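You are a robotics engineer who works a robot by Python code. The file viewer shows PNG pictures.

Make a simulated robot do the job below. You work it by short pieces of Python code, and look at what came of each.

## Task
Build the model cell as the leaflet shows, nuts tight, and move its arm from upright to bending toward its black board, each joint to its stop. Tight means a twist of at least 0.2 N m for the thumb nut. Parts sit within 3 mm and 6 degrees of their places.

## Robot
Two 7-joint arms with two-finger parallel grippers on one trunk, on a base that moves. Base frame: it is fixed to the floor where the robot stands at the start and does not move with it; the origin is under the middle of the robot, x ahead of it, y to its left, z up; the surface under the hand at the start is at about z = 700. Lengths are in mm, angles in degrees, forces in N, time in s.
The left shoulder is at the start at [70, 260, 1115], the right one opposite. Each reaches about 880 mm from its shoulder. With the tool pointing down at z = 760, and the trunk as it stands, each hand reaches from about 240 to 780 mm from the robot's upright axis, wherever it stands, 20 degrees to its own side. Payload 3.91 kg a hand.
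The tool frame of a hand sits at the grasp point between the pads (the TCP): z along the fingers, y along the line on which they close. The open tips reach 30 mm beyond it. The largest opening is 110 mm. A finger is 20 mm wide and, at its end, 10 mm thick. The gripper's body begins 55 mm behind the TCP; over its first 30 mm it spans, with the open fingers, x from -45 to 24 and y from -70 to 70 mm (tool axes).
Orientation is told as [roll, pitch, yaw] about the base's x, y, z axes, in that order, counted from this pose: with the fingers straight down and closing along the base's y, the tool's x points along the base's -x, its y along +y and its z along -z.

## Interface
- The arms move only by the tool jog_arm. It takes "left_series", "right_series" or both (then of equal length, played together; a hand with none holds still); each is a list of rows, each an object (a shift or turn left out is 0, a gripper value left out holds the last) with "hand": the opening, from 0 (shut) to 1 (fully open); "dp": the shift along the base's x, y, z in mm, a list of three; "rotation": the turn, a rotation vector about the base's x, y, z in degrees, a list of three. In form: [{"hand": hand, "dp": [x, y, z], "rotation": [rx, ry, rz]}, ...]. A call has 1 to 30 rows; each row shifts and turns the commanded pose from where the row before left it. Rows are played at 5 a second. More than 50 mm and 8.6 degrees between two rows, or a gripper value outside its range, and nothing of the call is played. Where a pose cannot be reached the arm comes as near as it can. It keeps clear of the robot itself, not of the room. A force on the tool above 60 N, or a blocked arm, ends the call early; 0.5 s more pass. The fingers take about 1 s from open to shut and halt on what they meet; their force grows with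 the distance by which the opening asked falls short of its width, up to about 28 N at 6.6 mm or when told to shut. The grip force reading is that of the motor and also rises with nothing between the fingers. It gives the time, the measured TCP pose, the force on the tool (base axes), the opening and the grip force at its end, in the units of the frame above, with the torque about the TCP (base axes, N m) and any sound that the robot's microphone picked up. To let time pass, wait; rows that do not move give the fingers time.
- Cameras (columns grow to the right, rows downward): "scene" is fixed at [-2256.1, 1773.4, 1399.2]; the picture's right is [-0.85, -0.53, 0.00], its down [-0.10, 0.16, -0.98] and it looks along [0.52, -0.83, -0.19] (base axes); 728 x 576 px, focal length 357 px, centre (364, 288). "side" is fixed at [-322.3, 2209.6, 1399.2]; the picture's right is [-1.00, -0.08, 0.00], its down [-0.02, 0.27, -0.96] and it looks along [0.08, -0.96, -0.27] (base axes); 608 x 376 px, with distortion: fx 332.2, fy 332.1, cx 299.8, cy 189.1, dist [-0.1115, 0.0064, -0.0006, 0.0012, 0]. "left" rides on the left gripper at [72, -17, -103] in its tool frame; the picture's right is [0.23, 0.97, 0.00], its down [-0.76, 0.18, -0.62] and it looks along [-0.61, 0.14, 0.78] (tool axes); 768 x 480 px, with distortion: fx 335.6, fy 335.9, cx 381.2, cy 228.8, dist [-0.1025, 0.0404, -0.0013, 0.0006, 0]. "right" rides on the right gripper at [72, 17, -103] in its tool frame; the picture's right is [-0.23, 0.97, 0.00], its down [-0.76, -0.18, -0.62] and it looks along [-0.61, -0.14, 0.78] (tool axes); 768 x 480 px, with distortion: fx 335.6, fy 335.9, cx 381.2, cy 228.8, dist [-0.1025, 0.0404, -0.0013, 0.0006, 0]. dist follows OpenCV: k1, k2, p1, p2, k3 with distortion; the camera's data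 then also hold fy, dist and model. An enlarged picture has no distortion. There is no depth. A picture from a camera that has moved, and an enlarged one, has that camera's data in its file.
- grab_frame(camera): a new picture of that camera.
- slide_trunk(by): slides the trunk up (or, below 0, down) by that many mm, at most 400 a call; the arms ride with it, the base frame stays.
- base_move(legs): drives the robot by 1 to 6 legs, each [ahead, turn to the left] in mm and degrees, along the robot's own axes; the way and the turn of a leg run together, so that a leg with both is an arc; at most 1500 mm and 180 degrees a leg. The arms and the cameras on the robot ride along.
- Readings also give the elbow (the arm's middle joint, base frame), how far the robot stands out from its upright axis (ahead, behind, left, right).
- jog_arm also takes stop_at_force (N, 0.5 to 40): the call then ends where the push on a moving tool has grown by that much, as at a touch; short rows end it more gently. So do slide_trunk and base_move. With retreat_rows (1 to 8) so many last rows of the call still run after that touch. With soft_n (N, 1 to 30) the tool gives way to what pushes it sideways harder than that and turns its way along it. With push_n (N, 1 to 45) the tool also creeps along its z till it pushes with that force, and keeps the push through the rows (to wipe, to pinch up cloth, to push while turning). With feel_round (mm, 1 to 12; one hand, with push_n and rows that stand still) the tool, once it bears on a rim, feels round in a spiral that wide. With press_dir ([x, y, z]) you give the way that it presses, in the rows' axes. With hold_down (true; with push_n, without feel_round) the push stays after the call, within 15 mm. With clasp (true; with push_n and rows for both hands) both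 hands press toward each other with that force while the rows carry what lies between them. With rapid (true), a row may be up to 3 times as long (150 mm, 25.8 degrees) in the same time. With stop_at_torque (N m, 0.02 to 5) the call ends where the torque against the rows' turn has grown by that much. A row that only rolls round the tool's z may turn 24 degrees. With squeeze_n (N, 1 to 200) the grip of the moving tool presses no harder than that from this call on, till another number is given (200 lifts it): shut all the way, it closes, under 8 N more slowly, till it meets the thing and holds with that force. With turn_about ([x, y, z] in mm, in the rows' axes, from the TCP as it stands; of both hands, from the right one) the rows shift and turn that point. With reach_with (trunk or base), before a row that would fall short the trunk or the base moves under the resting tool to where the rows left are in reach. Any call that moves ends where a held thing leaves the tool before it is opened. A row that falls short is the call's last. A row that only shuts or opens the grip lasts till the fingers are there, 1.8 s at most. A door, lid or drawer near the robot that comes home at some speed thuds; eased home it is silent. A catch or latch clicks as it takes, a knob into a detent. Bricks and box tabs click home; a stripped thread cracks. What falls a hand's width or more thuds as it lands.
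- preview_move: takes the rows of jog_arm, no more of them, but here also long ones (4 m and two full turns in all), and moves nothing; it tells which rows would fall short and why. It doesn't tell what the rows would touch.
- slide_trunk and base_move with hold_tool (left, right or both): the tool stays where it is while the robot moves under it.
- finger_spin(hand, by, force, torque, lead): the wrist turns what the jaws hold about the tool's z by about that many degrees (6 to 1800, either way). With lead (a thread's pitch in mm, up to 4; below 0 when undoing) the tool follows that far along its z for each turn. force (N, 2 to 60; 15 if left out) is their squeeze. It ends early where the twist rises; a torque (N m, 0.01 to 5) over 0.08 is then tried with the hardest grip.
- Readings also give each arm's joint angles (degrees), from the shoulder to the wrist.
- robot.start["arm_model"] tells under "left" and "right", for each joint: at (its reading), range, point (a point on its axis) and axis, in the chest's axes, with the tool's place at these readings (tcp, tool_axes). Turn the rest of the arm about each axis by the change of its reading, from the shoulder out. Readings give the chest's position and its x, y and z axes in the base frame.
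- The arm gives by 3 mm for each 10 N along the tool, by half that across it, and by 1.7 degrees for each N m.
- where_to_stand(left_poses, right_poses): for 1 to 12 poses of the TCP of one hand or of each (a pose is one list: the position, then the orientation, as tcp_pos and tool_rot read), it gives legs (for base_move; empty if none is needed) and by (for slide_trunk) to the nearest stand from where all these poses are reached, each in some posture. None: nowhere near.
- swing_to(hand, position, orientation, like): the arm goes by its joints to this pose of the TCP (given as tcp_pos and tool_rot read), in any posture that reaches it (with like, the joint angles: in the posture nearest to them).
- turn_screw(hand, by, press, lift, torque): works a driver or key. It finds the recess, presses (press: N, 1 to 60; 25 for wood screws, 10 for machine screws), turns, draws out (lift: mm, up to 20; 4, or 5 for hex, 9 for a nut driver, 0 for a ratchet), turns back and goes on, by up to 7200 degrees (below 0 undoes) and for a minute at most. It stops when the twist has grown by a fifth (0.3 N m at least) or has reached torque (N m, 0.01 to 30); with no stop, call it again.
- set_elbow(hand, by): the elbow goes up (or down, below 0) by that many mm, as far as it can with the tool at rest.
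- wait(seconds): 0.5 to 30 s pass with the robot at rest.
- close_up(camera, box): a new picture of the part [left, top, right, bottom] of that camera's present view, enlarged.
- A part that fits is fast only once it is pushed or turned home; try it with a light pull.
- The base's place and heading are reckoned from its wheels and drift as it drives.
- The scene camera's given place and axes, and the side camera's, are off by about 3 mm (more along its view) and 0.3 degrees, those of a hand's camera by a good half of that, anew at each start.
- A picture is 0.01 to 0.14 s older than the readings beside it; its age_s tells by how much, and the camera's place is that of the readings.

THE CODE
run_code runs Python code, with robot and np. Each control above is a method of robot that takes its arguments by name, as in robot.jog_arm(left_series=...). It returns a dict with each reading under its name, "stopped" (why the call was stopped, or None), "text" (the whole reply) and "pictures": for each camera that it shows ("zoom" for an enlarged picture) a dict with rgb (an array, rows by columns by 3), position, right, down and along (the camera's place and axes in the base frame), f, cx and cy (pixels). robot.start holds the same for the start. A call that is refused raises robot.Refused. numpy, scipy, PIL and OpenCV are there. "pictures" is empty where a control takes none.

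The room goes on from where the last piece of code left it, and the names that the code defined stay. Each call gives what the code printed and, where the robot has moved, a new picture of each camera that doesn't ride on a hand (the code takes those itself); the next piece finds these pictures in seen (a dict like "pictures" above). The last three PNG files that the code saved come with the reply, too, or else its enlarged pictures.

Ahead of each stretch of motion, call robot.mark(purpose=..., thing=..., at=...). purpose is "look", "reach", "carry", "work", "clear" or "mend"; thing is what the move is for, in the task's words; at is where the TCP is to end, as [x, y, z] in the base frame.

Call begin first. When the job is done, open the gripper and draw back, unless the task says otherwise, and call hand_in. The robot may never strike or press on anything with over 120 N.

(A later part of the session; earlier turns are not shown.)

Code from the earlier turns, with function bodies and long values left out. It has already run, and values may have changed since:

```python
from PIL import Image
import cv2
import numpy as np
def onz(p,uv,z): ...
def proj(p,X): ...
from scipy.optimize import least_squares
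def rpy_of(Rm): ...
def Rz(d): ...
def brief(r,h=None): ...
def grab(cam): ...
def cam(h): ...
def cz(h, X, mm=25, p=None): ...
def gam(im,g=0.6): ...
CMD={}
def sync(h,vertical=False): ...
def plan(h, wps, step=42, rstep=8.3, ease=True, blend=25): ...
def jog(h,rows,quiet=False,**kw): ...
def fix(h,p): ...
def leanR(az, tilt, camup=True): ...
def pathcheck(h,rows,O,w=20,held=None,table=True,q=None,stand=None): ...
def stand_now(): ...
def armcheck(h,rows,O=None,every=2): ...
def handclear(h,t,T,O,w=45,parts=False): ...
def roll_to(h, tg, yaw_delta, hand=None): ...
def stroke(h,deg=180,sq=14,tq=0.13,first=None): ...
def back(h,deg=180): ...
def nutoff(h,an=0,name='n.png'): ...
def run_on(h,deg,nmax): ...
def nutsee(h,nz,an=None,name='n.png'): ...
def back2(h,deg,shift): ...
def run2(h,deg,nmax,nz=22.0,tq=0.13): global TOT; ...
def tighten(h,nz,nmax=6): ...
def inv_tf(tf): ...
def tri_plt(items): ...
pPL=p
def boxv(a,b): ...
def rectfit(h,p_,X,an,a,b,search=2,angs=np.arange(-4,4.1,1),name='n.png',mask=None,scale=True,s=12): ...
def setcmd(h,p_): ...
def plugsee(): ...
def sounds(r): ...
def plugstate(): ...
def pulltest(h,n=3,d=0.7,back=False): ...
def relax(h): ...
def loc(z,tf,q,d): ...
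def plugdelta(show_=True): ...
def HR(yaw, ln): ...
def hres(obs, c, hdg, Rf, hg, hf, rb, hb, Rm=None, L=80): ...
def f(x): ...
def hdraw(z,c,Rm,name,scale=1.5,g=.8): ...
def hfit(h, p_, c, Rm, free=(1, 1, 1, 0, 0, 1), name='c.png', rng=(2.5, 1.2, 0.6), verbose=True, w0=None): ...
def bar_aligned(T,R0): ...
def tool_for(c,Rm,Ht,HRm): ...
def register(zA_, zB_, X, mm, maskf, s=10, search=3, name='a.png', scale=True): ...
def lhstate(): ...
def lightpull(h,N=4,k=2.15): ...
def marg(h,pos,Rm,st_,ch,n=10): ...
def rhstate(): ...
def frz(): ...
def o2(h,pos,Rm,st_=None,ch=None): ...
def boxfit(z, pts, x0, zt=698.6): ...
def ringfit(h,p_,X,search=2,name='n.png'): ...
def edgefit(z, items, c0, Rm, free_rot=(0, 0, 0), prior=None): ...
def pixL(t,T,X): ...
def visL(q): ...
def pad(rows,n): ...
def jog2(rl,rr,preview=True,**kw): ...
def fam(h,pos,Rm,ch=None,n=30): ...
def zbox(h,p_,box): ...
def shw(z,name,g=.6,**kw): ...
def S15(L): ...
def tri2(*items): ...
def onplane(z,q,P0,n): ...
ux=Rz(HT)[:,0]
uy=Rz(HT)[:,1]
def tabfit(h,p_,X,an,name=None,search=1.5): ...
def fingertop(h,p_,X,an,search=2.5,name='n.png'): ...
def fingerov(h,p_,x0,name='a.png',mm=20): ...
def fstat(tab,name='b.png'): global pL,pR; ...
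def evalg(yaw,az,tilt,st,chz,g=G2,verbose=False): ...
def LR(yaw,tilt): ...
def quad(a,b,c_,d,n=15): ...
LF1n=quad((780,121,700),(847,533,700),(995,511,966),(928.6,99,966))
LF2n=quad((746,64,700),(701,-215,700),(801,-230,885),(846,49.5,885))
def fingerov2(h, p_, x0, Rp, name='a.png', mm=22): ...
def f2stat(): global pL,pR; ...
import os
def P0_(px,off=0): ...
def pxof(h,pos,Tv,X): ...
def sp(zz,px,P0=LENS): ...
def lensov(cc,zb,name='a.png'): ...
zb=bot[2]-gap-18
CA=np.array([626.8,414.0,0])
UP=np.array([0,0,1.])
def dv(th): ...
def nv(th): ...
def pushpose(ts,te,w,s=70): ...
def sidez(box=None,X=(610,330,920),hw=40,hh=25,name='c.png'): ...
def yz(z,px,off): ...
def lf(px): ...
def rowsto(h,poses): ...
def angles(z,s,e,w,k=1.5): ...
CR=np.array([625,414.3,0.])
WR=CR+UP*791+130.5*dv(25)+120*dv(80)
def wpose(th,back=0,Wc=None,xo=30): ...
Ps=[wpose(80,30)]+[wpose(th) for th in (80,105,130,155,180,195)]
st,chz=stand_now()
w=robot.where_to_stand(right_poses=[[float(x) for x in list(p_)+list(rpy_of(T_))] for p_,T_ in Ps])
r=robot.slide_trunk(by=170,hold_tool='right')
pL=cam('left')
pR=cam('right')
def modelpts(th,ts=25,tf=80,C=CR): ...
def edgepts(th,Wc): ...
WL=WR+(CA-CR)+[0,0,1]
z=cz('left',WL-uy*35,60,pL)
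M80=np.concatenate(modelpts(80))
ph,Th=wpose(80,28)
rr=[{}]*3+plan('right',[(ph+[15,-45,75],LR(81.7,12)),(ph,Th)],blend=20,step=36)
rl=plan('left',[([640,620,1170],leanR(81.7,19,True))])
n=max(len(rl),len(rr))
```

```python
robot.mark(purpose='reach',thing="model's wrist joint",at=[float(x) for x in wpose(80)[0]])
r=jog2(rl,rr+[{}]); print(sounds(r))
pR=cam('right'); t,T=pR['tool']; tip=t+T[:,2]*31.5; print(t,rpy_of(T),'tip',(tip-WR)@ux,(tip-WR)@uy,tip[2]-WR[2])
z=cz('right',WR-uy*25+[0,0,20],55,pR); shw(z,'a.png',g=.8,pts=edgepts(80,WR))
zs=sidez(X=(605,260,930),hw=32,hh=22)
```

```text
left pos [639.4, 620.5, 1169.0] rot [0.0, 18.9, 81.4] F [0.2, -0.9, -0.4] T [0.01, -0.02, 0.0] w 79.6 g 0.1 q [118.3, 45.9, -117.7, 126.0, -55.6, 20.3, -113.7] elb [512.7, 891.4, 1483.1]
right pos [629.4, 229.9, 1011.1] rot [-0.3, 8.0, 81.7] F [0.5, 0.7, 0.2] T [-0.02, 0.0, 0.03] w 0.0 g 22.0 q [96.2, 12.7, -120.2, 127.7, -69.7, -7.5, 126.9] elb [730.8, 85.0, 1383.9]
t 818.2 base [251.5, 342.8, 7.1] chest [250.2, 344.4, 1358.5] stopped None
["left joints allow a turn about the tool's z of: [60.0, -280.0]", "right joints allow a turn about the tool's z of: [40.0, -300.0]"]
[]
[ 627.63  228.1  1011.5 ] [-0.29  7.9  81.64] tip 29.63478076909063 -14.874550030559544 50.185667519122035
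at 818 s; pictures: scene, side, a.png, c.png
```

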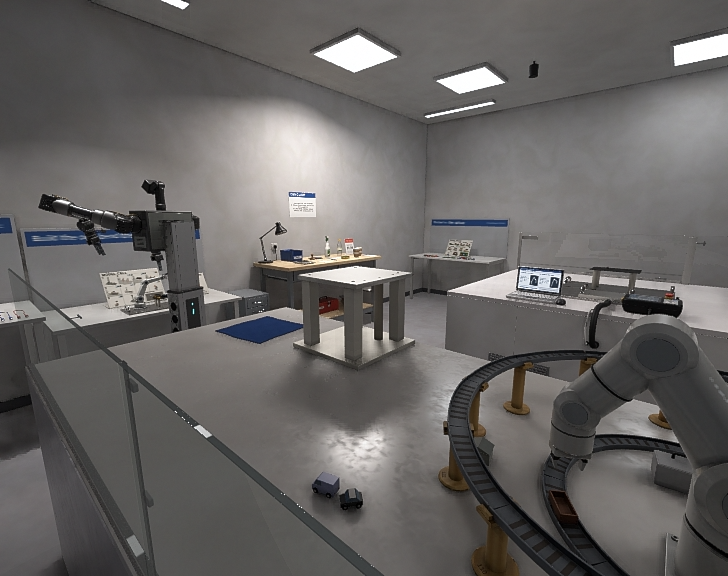

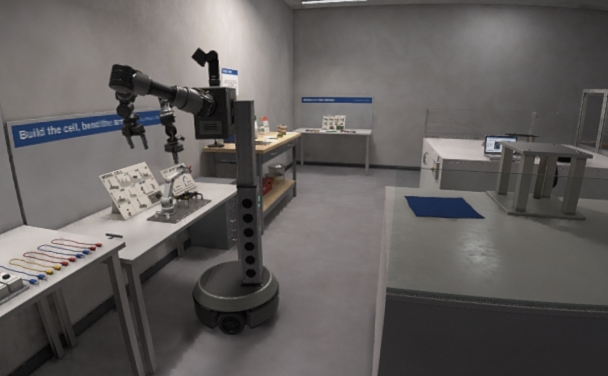

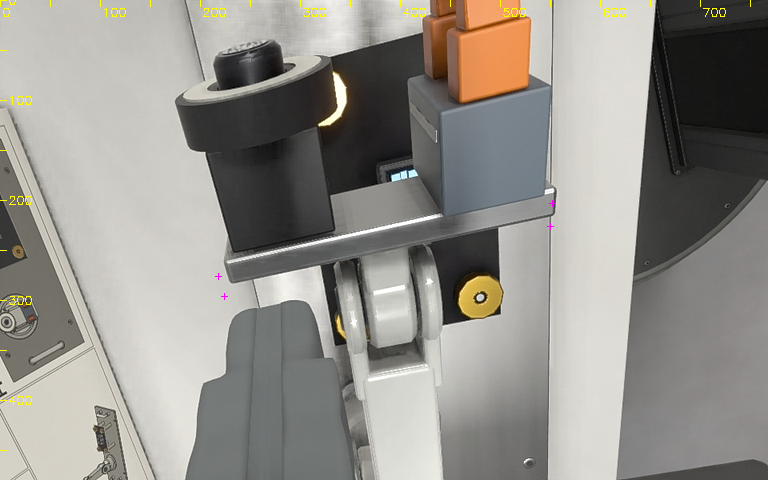

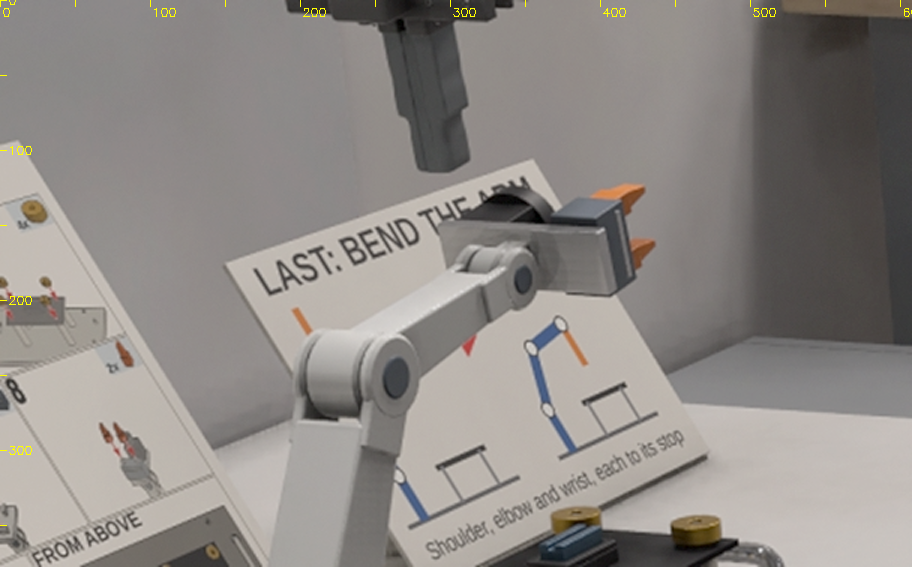

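```python
tp=yz(zs,(443/1.5,166/1.5),-29.6); b1=yz(zs,(440/1.5,222/1.5),-46); b2=yz(zs,(602/1.5,230/1.5),46); hub=yz(zs,(523/1.5,279/1.5),16.5)
print('side: tip',tp,'back edge',b1,b2,'hub',hub,'edge-tip',(b1+b2)/2-tp,'edge-hub',(b1+b2)/2-hub,'model',23*dv(80)@uy+17*nv(80)@uy,(23*dv(80)+17*nv(80))[2])
for zz_ in (947,949,951,953):
    a,b=onz(z,(231,283),zz_),onz(z,(554,215),zz_); m=(a+b)/2
    print(zz_,'len',np.linalg.norm(a-b).round(1),'mid-tip: ux',((m-tip)@ux).round(1),'uy',((m-tip)@uy).round(1),'z',(m-tip)[2].round(1),'heading',np.degrees(np.arctan2(*(a-b)[1::-1])).round(1))
```

```text
side: tip [-189.34  983.88] back edge [-206.19  950.79] [-205.44  951.25] hub [-177.88  930.58] edge-tip [-16.48 -32.85] edge-hub [-27.94  20.44] model -19.698559298942968 20.735639887546935
947 len 92.0 mid-tip: ux -32.0 uy -6.9 z -33.3 heading -8.7
949 len 90.9 mid-tip: ux -31.8 uy -7.5 z -31.3 heading -8.7
951 len 89.9 mid-tip: ux -31.7 uy -8.0 z -29.3 heading -8.7
953 len 88.8 mid-tip: ux -31.5 uy -8.5 z -27.3 heading -8.7
at 818 s; pictures: none, as the robot has not moved
```

```python
fix('right',pR)
B80=tip-uy*7.2+[0,0,-32.8]-ux*31.9; W2=B80-23.5*dv(80)-17*nv(80); print(W2,W2-WR)
def wpose(th,back=0,xo=31):
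    lam=-8+(th-80)*0.62; Tp=LR(81.7,lam); B=W2+ux*xo+23.5*dv(th)+17*nv(th)
    return B-Tp[:,2]*(31.5+back),Tp
ra=rowsto('right',[wpose(80,b_) for b_ in (22,11,4)]); 
robot.mark(purpose='work',thing="model's wrist joint",at=[float(x) for x in wpose(180)[0]])
r=jog('right',ra,quiet=True)
rows=rowsto('right',[wpose(80,0)]+[wpose(a) for a in np.arange(86,158.1,6)])
t_=robot.preview_move(right_series=rows)['text']; print(t_)
if 'every row' in t_:
    r=jog('right',rows+[{},{}],stop_at_force=13); print(r.get('right_mean force'),sounds(r))
pR=cam('right'); t,T=pR['tool']; tip=t+T[:,2]*31.5; print('tip',(tip-W2)@ux,(tip-W2)@uy,tip[2]-W2[2])
z=cz('right',W2-uy*25+[0,0,-20],55,pR); shw(z,'a.png',g=.8)
zs=sidez(X=(605,260,890),hw=32,hh=22)
```

```text
[597.47 241.25 926.67] [-2.51 -1.54 -3.44]
every row is in reach
right pos [622.7, 191.8, 935.0] rot [-0.1, -40.5, 81.6] F [-0.7, -2.4, 5.4] T [0.05, -0.02, -0.01] w 0.0 g 22.1 q [64.0, 58.4, -114.2, 124.9, -15.2, -17.6, 54.0] elb [583.1, -186.3, 1251.7]
t 822.8 base [251.5, 342.8, 7.1] chest [249.4, 344.7, 1359.5] stopped None
["right joints allow a turn about the tool's z of: [120.0, -220.0]"]
  off cmd [ 1.05 -0.48 -0.26]
[0.21, -1.94, 5.57] []
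tip 32.627359269783604 -25.10527071811206 -13.524559760348211
at 823 s; pictures: scene, side, a.png, c.png
```

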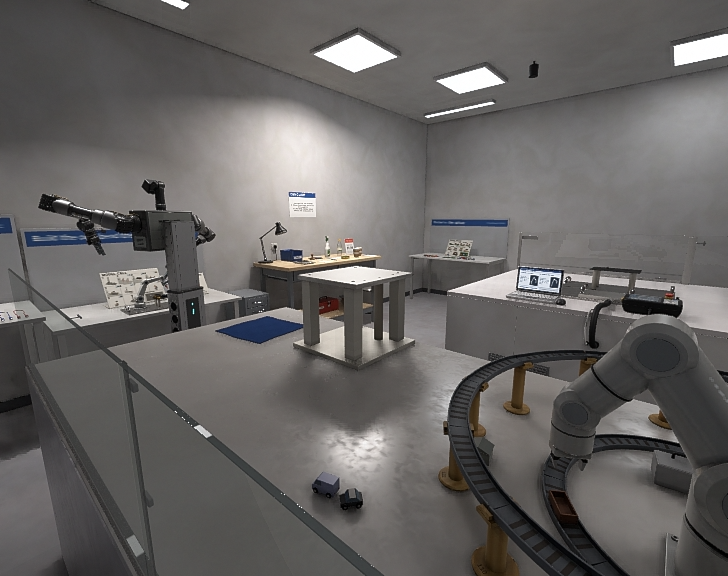

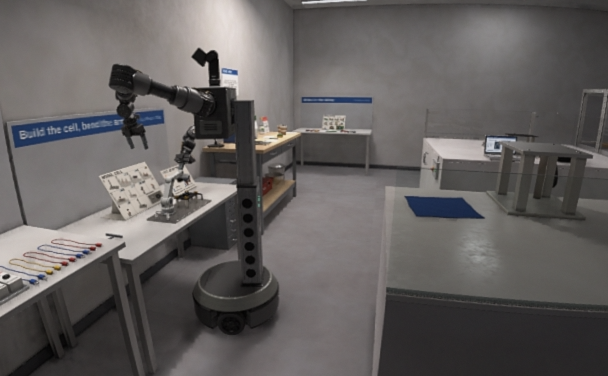

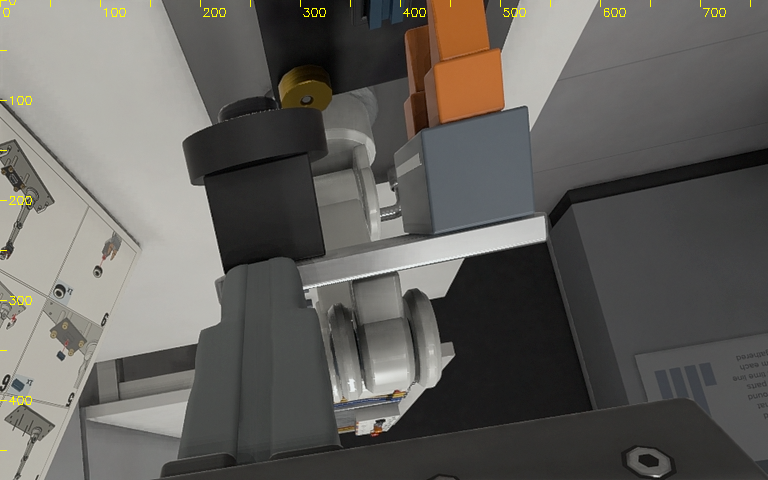

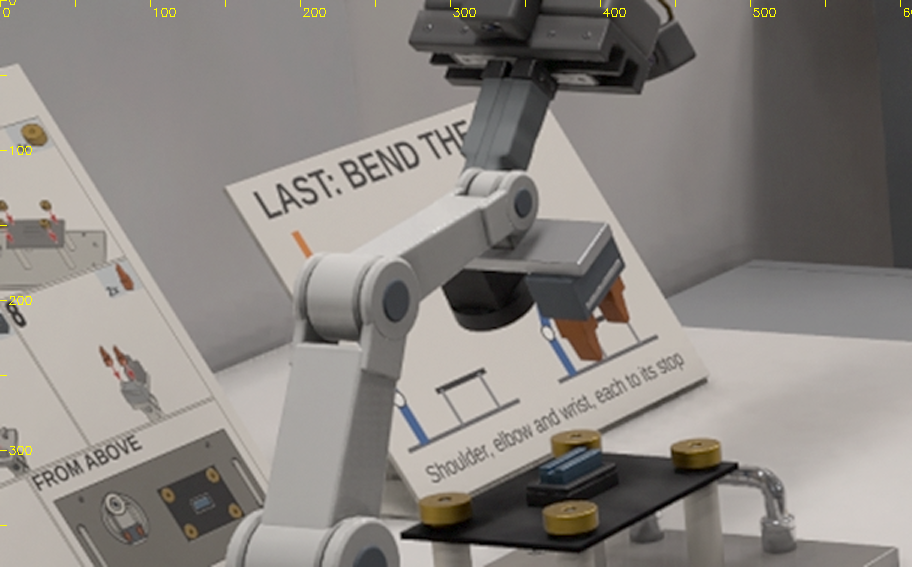

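```python
rows=rowsto('right',[wpose(a) for a in list(np.arange(162,170.1,4))+list(np.arange(172.5,205,2.5))])
t_=robot.preview_move(right_series=rows)['text']; print(t_)
if 'every row' in t_:
    r=jog('right',rows,stop_at_force=4.5); print(r.get('right_mean force'),sounds(r))
pR=cam('right'); t,T=pR['tool']; tip=t+T[:,2]*31.5; print('tip',(tip-W2)@ux,(tip-W2)@uy,tip[2]-W2[2])
z=cz('right',W2-uy*15+[0,0,-35],55,pR); shw(z,'a.png',g=.8)
zs=sidez(X=(605,260,890),hw=32,hh=22)
```

```text
every row is in reach
right pos [624.0, 194.6, 918.1] rot [-0.1, -61.5, 81.4] F [0.0, -1.1, -0.2] T [-0.03, 0.01, 0.0] w 0.0 g 21.8 q [51.0, 60.0, -113.8, 113.5, 8.1, 6.0, 40.6] elb [550.6, -198.6, 1212.4]
t 825.9 base [251.5, 342.8, 7.1] chest [249.3, 343.0, 1358.1] stopped stopped in row 13 (right hand): the force on the tool changed by as much as was asked; the commanded pose now lies on the row's line, as far along as the tool got
["right joints allow a turn about the tool's z of: [130.0, -210.0]", "stopped in row 13 (right hand): the force on the tool changed by as much as was asked; the commanded pose now lies on the row's line, as far along as the tool got"]
  off cmd [ 1.04 -6.64  7.82]
None []
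tip 31.26706437792863 -13.83286223457844 -24.693351271508618
at 826 s; pictures: scene, side, a.png, c.png
```

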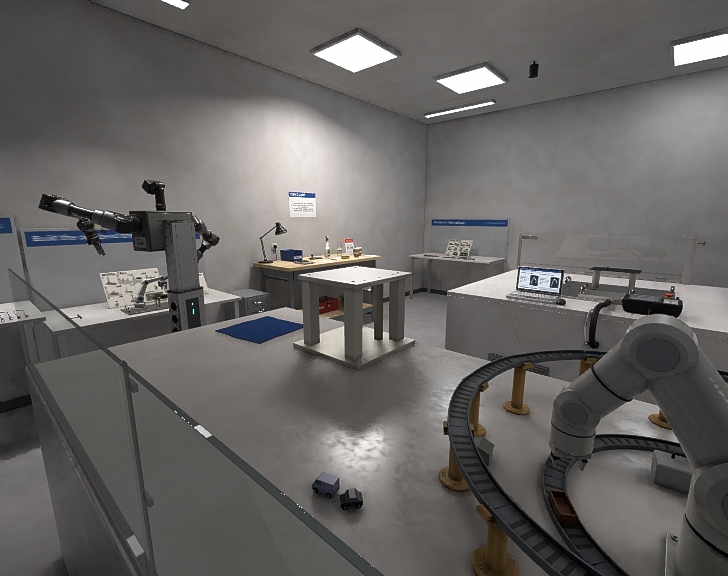

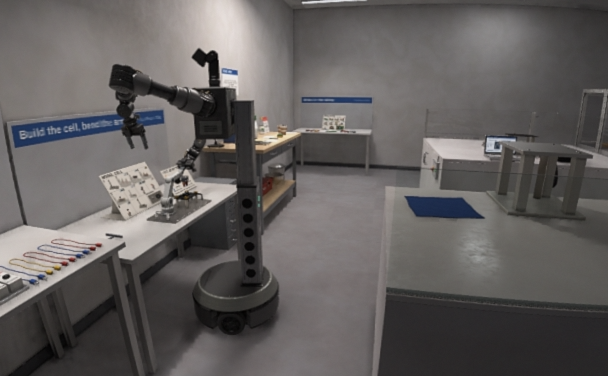

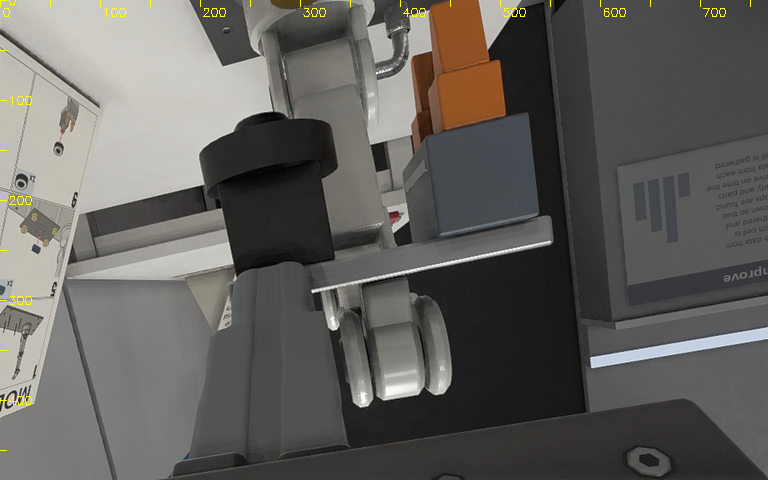

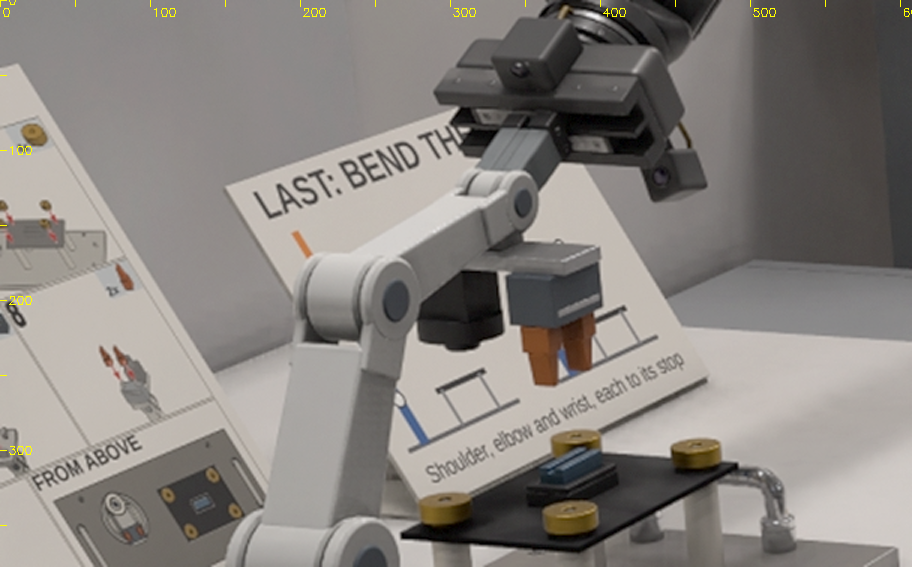

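```python
sync('right'); tip0=tip.copy(); zs_a=zs; zr_a=z
r=jog('right',[{}]*10,push_n=11); print(r.get('right_mean force'),sounds(r)); sync('right')
pR=cam('right'); t,T=pR['tool']; tip=t+T[:,2]*31.5; print('moved along tool z',(tip-tip0)@T[:,2],tip-tip0)
z=cz('right',W2-uy*15+[0,0,-35],55,pR); shw(z,'a.png',g=.8)
zs=sidez(X=(605,260,890),hw=32,hh=22)
Image.fromarray(np.clip(128+3*(zs['rgb'].astype(int)-zs_a['rgb'].astype(int)),0,255).astype(np.uint8)).resize((912,627)).save('b.png')
```

```text
right pos [624.0, 194.7, 918.1] rot [-0.4, -61.5, 81.4] F [0.6, -9.8, 3.9] T [0.01, -0.02, -0.02] w 0.0 g 21.8 q [50.8, 59.9, -113.6, 113.6, 8.1, 5.7, 40.6] elb [550.6, -198.6, 1212.4]
t 828.0 base [251.5, 342.8, 7.1] chest [249.7, 342.6, 1358.4] stopped None
["right joints allow a turn about the tool's z of: [130.0, -210.0]"]
  off cmd [0.  0.1 0. ]
[-0.36, -8.61, 4.05] []
moved along tool z -1.0995188955054556 [ 0.64 -1.39 -0.05]
at 828 s; pictures: scene, side, a.png, c.png, b.png
```

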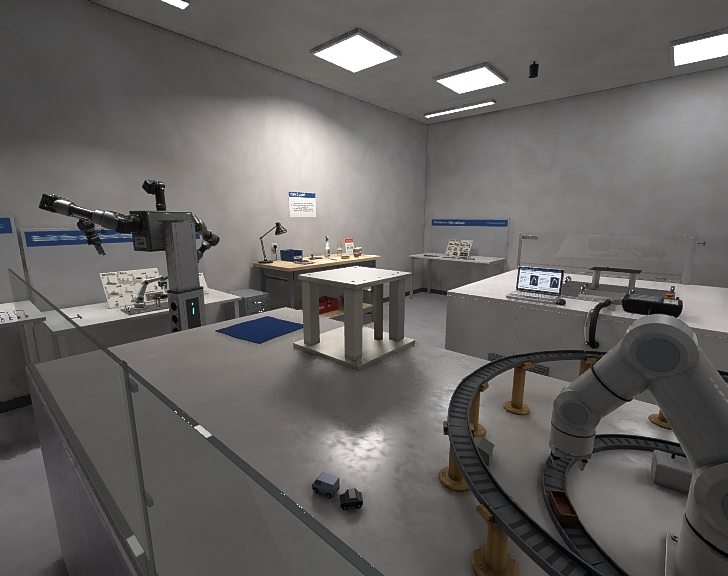

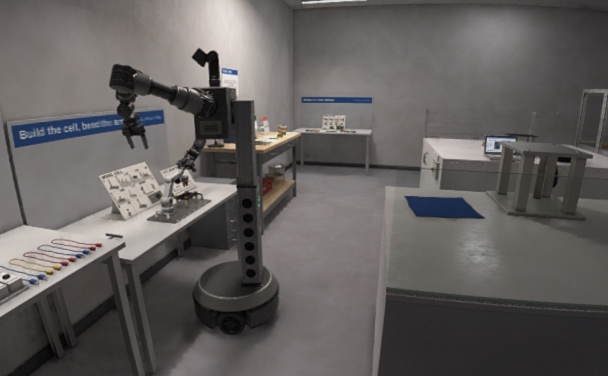

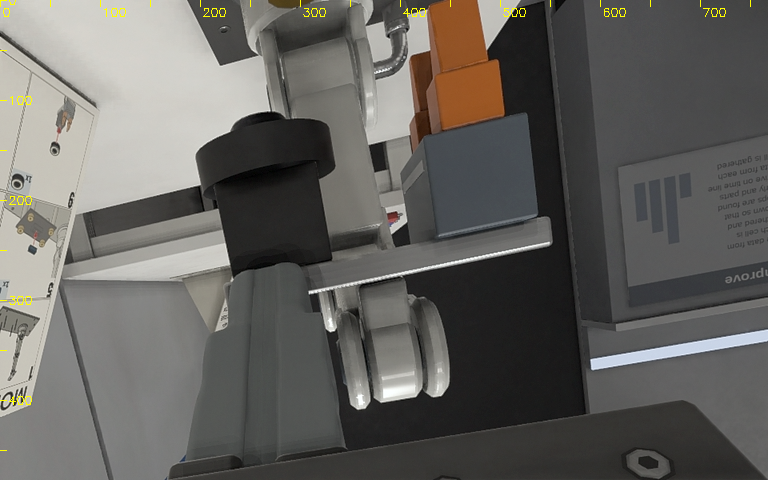

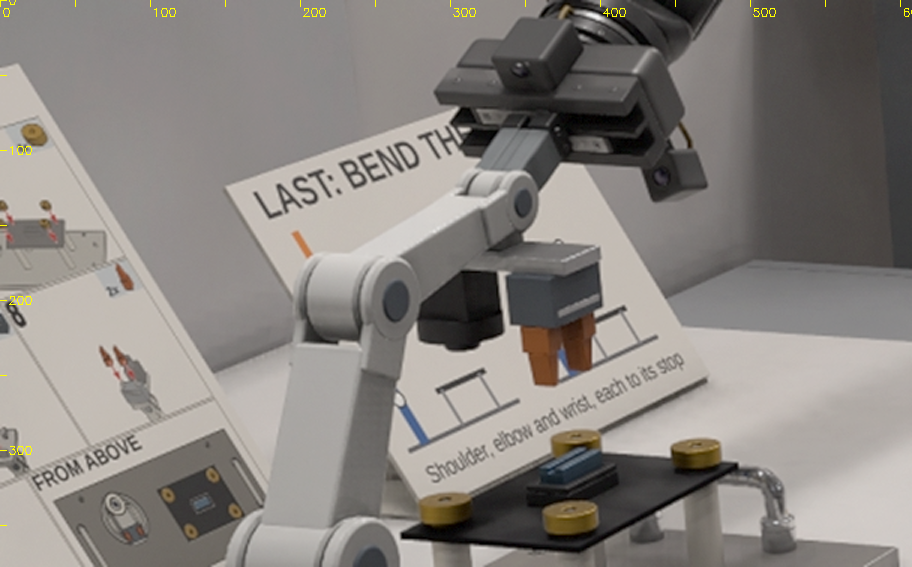

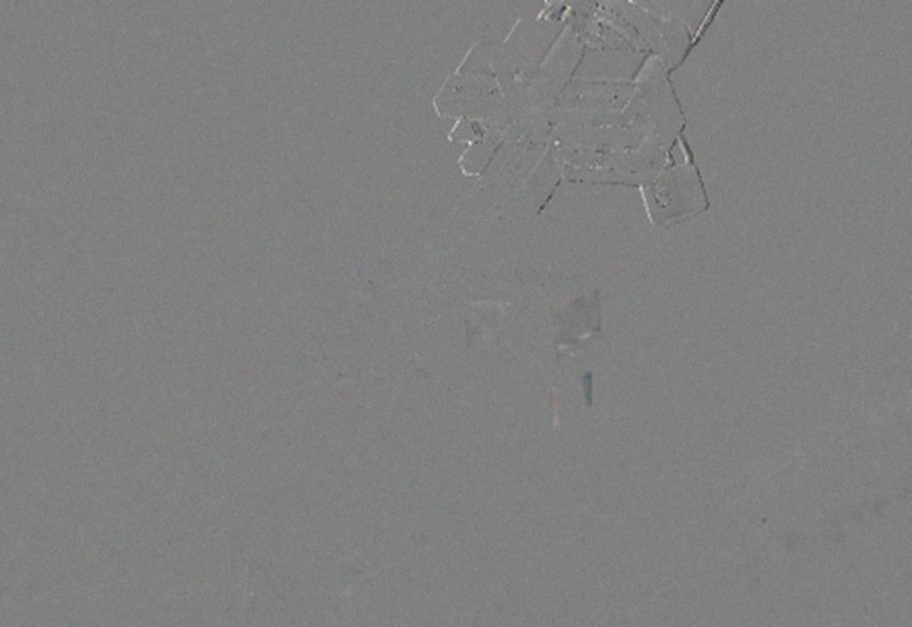

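```python
fix('right',pR); p0,T0=CMD['right']
pe=np.array([590,50,1010.]); Te=LR(81.7,42)
rows=plan('right',[(p0-T0[:,2]*45,None),(pe,Te)],blend=15,step=38); rows[2]['hand']=100/110
M180=np.concatenate(modelpts(182)); t_=robot.preview_move(right_series=rows)['text']; print(t_)
pathcheck('right',rows,np.r_[M180,LF2n],w=40)
if 'every row' in t_:
    robot.mark(purpose='clear',thing="model's arm",at=[float(x) for x in pe])
    r=jog('right',rows+[{},{}]); print(sounds(r))
pR=cam('right'); Image.fromarray(gam(pR['rgb'],.8)[::-1,::-1]).save('a.png')
z=cz('right',[590,250,835],95,pR); Image.fromarray(gam(z['rgb'],.7)[::-1,::-1]).save('b.png')
zs2=sidez(X=(605,260,890),hw=32,hh=22)
df=np.abs(zs2['rgb'].astype(int)-zs['rgb'].astype(int)).mean(2); print('change on the model, grey levels',df[160:260,190:410].mean().round(1))
```

```text
every row is in reach
clearance along path [15, 43, 76, 110, 144, 161]
right pos [590.8, 55.0, 1009.6] rot [0.5, -42.0, 81.6] F [0.3, 0.0, 0.3] T [0.03, 0.03, -0.01] w 100.2 g 0.0 q [68.4, 87.4, -107.9, 131.1, -27.1, 3.2, 45.5] elb [437.9, -271.6, 1333.1]
t 829.9 base [251.5, 342.8, 7.1] chest [250.5, 343.3, 1358.5] stopped None
["right joints allow a turn about the tool's z of: [120.0, -210.0]"]
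  off cmd [ 0.8  5.  -0.4]
[]
change on the model, grey levels 1.7
at 830 s; pictures: scene, side, a.png, b.png, c.png
```

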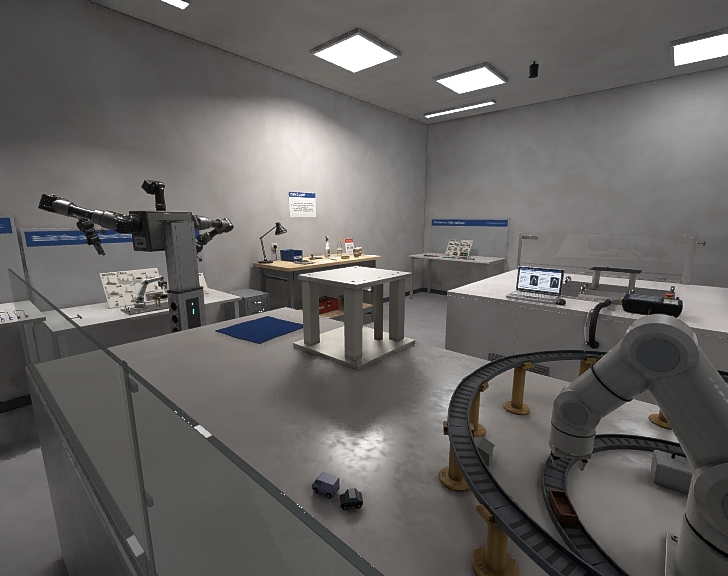

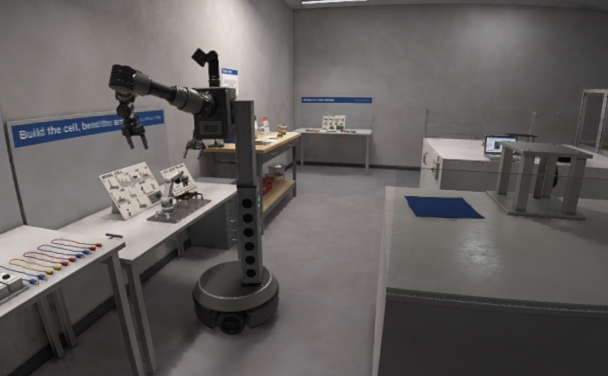

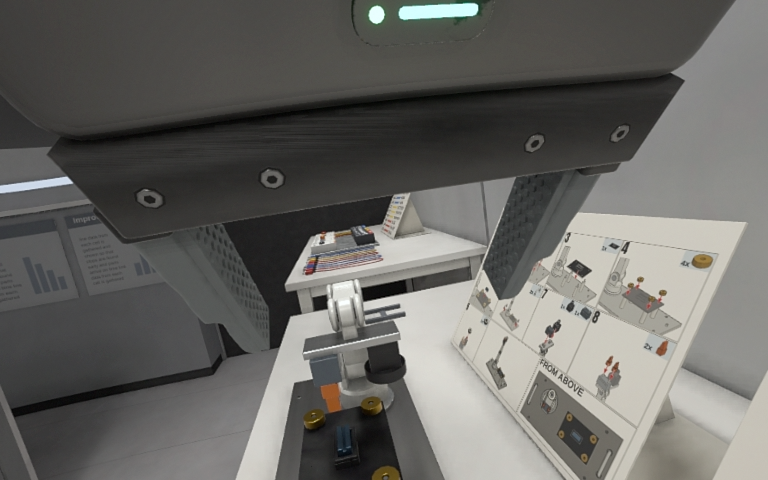

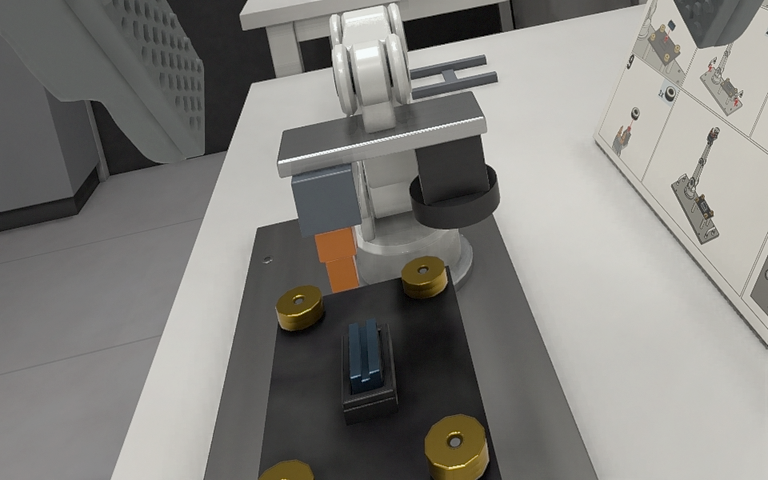

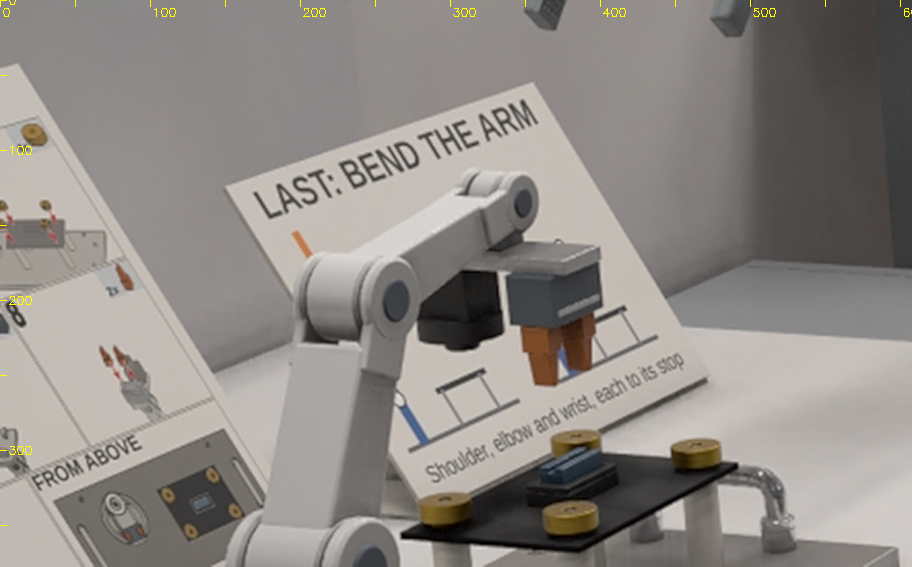

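```python
zf_=sidez(X=(615,370,930),hw=50,hh=36,name='c.png')
z=zbox('right',pR,[245,85,295,150]); Image.fromarray(gam(z['rgb'],.8)[::-1,::-1]).save('a.png')
ps=grab('side'); u,v=proj(ps,np.array([571,247,785.])); z=robot.close_up(camera='side',box=[int(u-16),int(v-10),int(u+16),int(v+10)])['pictures']['zoom']
z1=cz('right',[571,247,785],24,pR)
Image.fromarray(np.concatenate([cv2.resize(gam(z['rgb'],.6),(768,480)),cv2.resize(gam(z1['rgb'],.6)[::-1,::-1],(768,480))],0)).save('b.png')
```

```text
at 830 s; pictures: c.png, a.png, b.png
```

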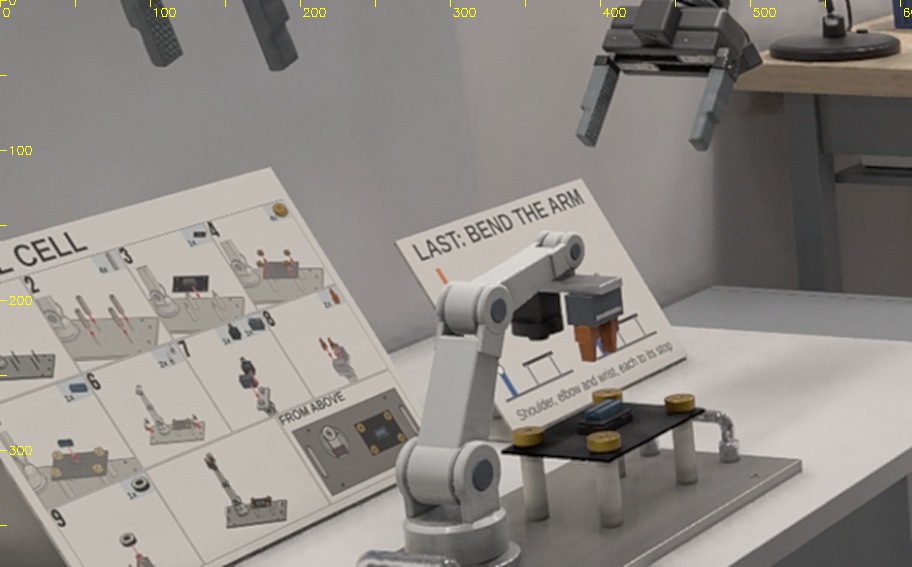

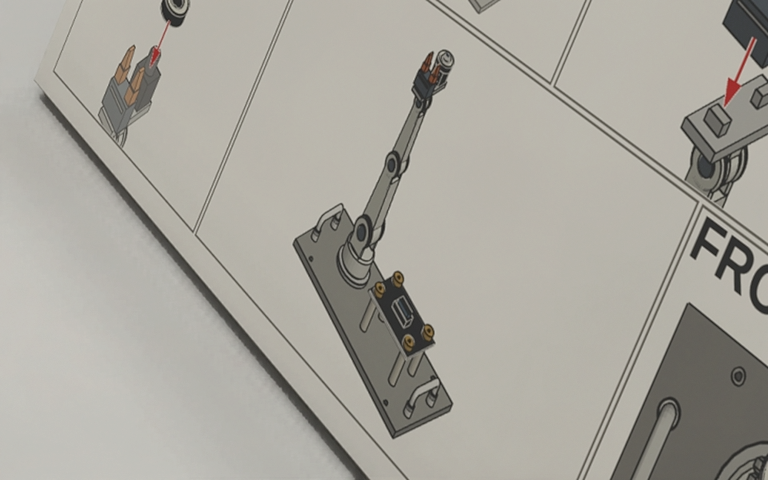

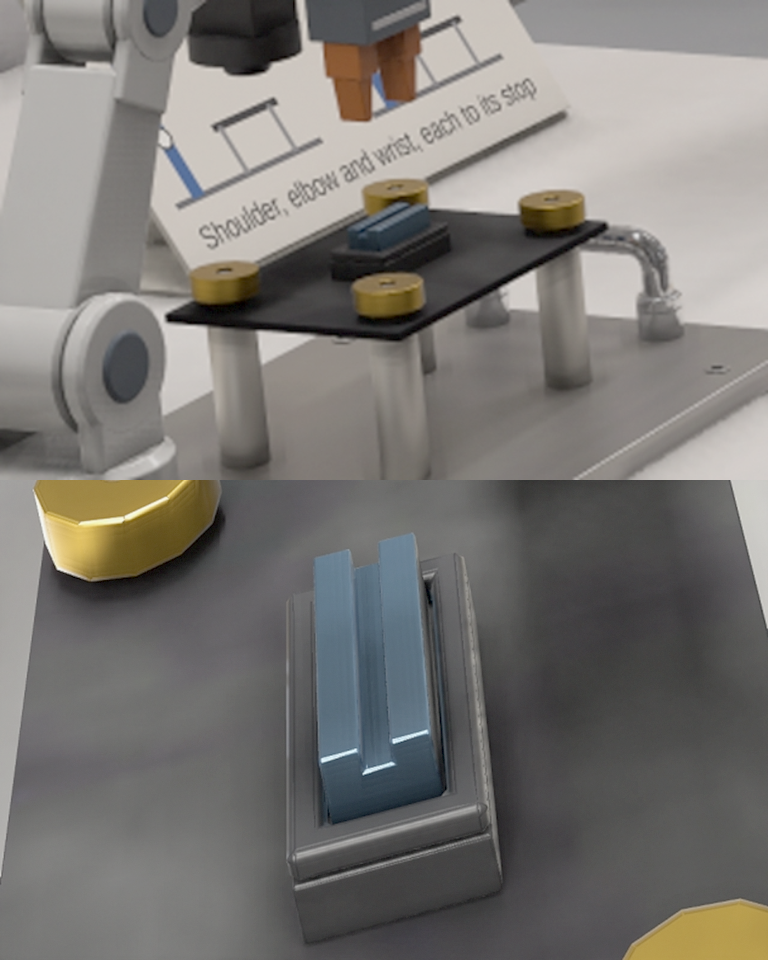

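```python
print(pPL['tool'][0],pPL['rgb'].shape)
im=pPL['rgb']; m=(im[...,2].astype(int)-im[...,0]>25)&(np.arange(480)[:,None]<260); ys,xs=np.nonzero(m); x0,x1,y0,y1=xs.min()-12,xs.max()+12,ys.min()-10,ys.max()+10; print(x0,x1,y0,y1)
k=7; Image.fromarray(cv2.resize(gam(im[y0:y1,x0:x1],.8),None,fx=k,fy=k,interpolation=cv2.INTER_CUBIC)).save('a.png')
shw(z1,'b.png',g=.6)
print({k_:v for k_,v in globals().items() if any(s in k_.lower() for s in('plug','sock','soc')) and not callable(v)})
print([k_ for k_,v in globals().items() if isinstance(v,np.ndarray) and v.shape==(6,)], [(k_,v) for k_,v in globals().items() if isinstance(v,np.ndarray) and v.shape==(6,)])
```

```text
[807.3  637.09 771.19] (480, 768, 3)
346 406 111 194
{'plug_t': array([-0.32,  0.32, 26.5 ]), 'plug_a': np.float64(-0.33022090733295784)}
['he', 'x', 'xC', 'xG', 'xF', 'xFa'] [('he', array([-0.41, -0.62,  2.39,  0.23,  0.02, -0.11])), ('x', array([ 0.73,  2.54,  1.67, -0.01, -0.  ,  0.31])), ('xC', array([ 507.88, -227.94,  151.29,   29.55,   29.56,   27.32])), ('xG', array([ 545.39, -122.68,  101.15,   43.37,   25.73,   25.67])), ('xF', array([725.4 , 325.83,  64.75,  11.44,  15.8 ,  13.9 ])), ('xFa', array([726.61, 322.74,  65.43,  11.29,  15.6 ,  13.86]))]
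at 830 s; pictures: a.png, b.png
```

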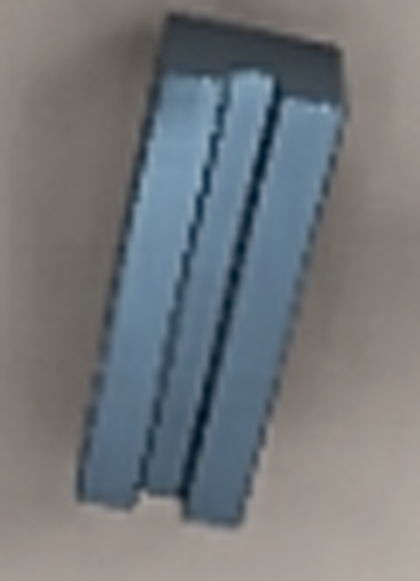

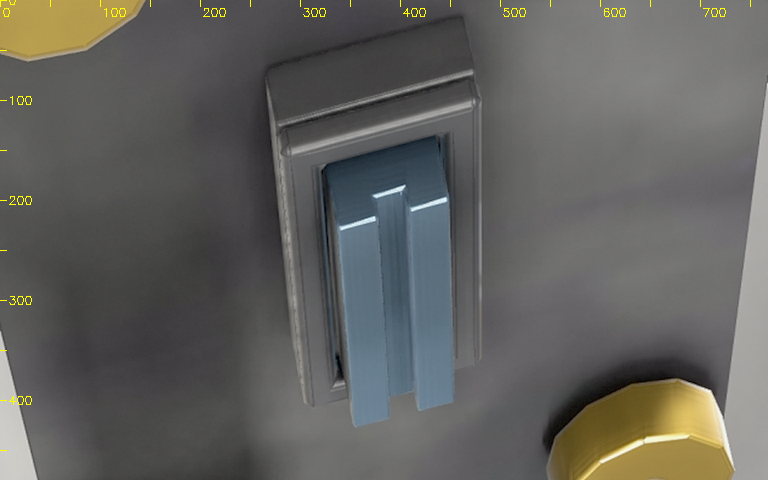

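```python
cv_=lambda q:(x0+(q[0]+.5)/7-.5,y0+(q[1]+.5)/7-.5)
cpl=onz(pPL,cv_((210,300)),712); e=onz(pPL,cv_((253,89)),712)-onz(pPL,cv_((161,515)),712); hd=np.degrees(np.arctan2(e[1],e[0]))
s=1 if np.cross(e,onz(pPL,cv_((162,74)),712)-cpl)[2]>0 else -1
xb=boxfit(pPL,[((1,s,0),cv_((166,14))),((1,-s,0),cv_((340,50))),((1,s,1),cv_((162,74))),((1,-s,1),cv_((345,104))),((-1,s,1),cv_((80,503))),((-1,-s,1),cv_((243,527)))],[cpl[0],cpl[1],hd,36,12,14])
# socket and plug in the last right picture (near end = -uy; picture left = +ux)
def res(x):
    c_=np.array([x[0],x[1],774.]); a_,b_,hs,hp,ap,bp=x[2:8]; e1=Rz(x[8])@uy; e2=Rz(x[8])@ux
    P=[(c_-e1*a_/2+e2*b_/2,(266,67)),(c_-e1*a_/2-e2*b_/2,(464,15)),(c_-e1*a_/2+e2*b_/2+UP*hs,(281,150)),(c_-e1*a_/2-e2*b_/2+UP*hs,(482,96)),(c_+e1*a_/2+e2*b_/2+UP*hs,(303,406)),(c_+e1*a_/2-e2*b_/2+UP*hs,(482,359)),
       (c_-e1*ap/2+e2*bp/2+UP*hp,(339,229)),(c_-e1*ap/2-e2*bp/2+UP*hp,(448,199)),(c_+e1*ap/2+e2*bp/2+UP*hp,(353,428)),(c_+e1*ap/2-e2*bp/2+UP*hp,(454,403))]
    return np.concatenate([proj(z1,p_)-np.array(q) for p_,q in P])
so=least_squares(res,[571,247,46,22,10,20,36,12,0]); print('socket l,w,h; plug top, l, w',so.x[2:8].round(1),'res',abs(so.fun).max().round(1))
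```

```text
[805.68 642.85 -58.27  36.01  13.22  11.32] res 0.5
socket l,w,h; plug top, l, w [45.3 24.1 11.4 19.9 36.1 13.4] res 1.8
at 830 s; pictures: none, as the robot has not moved
```

```python
im=gam(zb['rgb'],.6) if isinstance(zb,dict) else None
print(type(zb))
cands=[k for k,v in globals().items() if isinstance(v,dict) and 'rgb' in v]; print(cands)
print(len(os.listdir('pics')), sorted(os.listdir('pics'))[:5])
z=zbox('right',pR,[225,135,290,200]); Image.fromarray(gam(z['rgb'],.8)[::-1,::-1]).save('a.png')
z=zbox('right',pR,[95,155,160,215]); Image.fromarray(gam(z['rgb'],.8)[::-1,::-1]).save('b.png')
```

```text
<class 'numpy.float64'>
['pl', 'pr', 'z', 'zs', 'zd', 'zc', 'zl', 'leaf', 'z2', 'p', 'p2', 'Zly', 'zz', 'Zl', 'Zh', 'pp', 'Zs', 'Zc', 'Zn', 'ps', 'pl_', 'pN2', 'zNL', 'pRH', 'zr', 'pPL', 'zS', 'pLH', 'zA', 'zB', 'zC', 'zD', 'pLP', 'zB_', 'zg', 'zo', 'zs1', 'pR', 'pL', 'zr_', 'zc_', 'zg_', 'zb_', 'pL2', 'pR2', 'zc2', 'zU', 'zT', 'zS2', 'zg2', 'zf', 'za', 'zf2', 'zs0', 'zs_a', 'zr_a', 'zs2', 'zf_', 'z1']
2554 ['000_left.json', '000_left.png', '000_right.json', '000_right.png', '000_scene.json']
at 830 s; pictures: a.png, b.png
```

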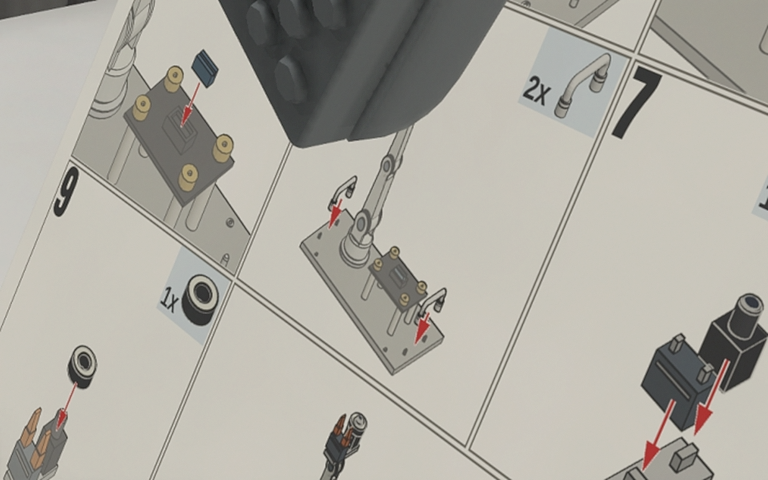

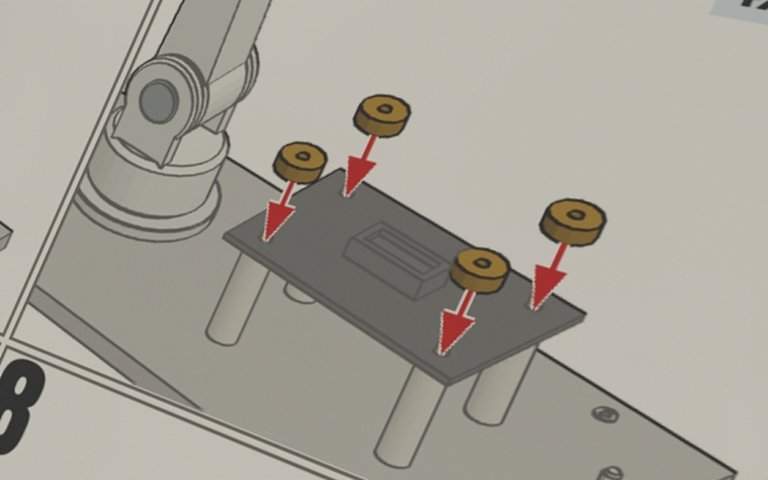

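Request:
hand_in()

```text
Handed in.
```

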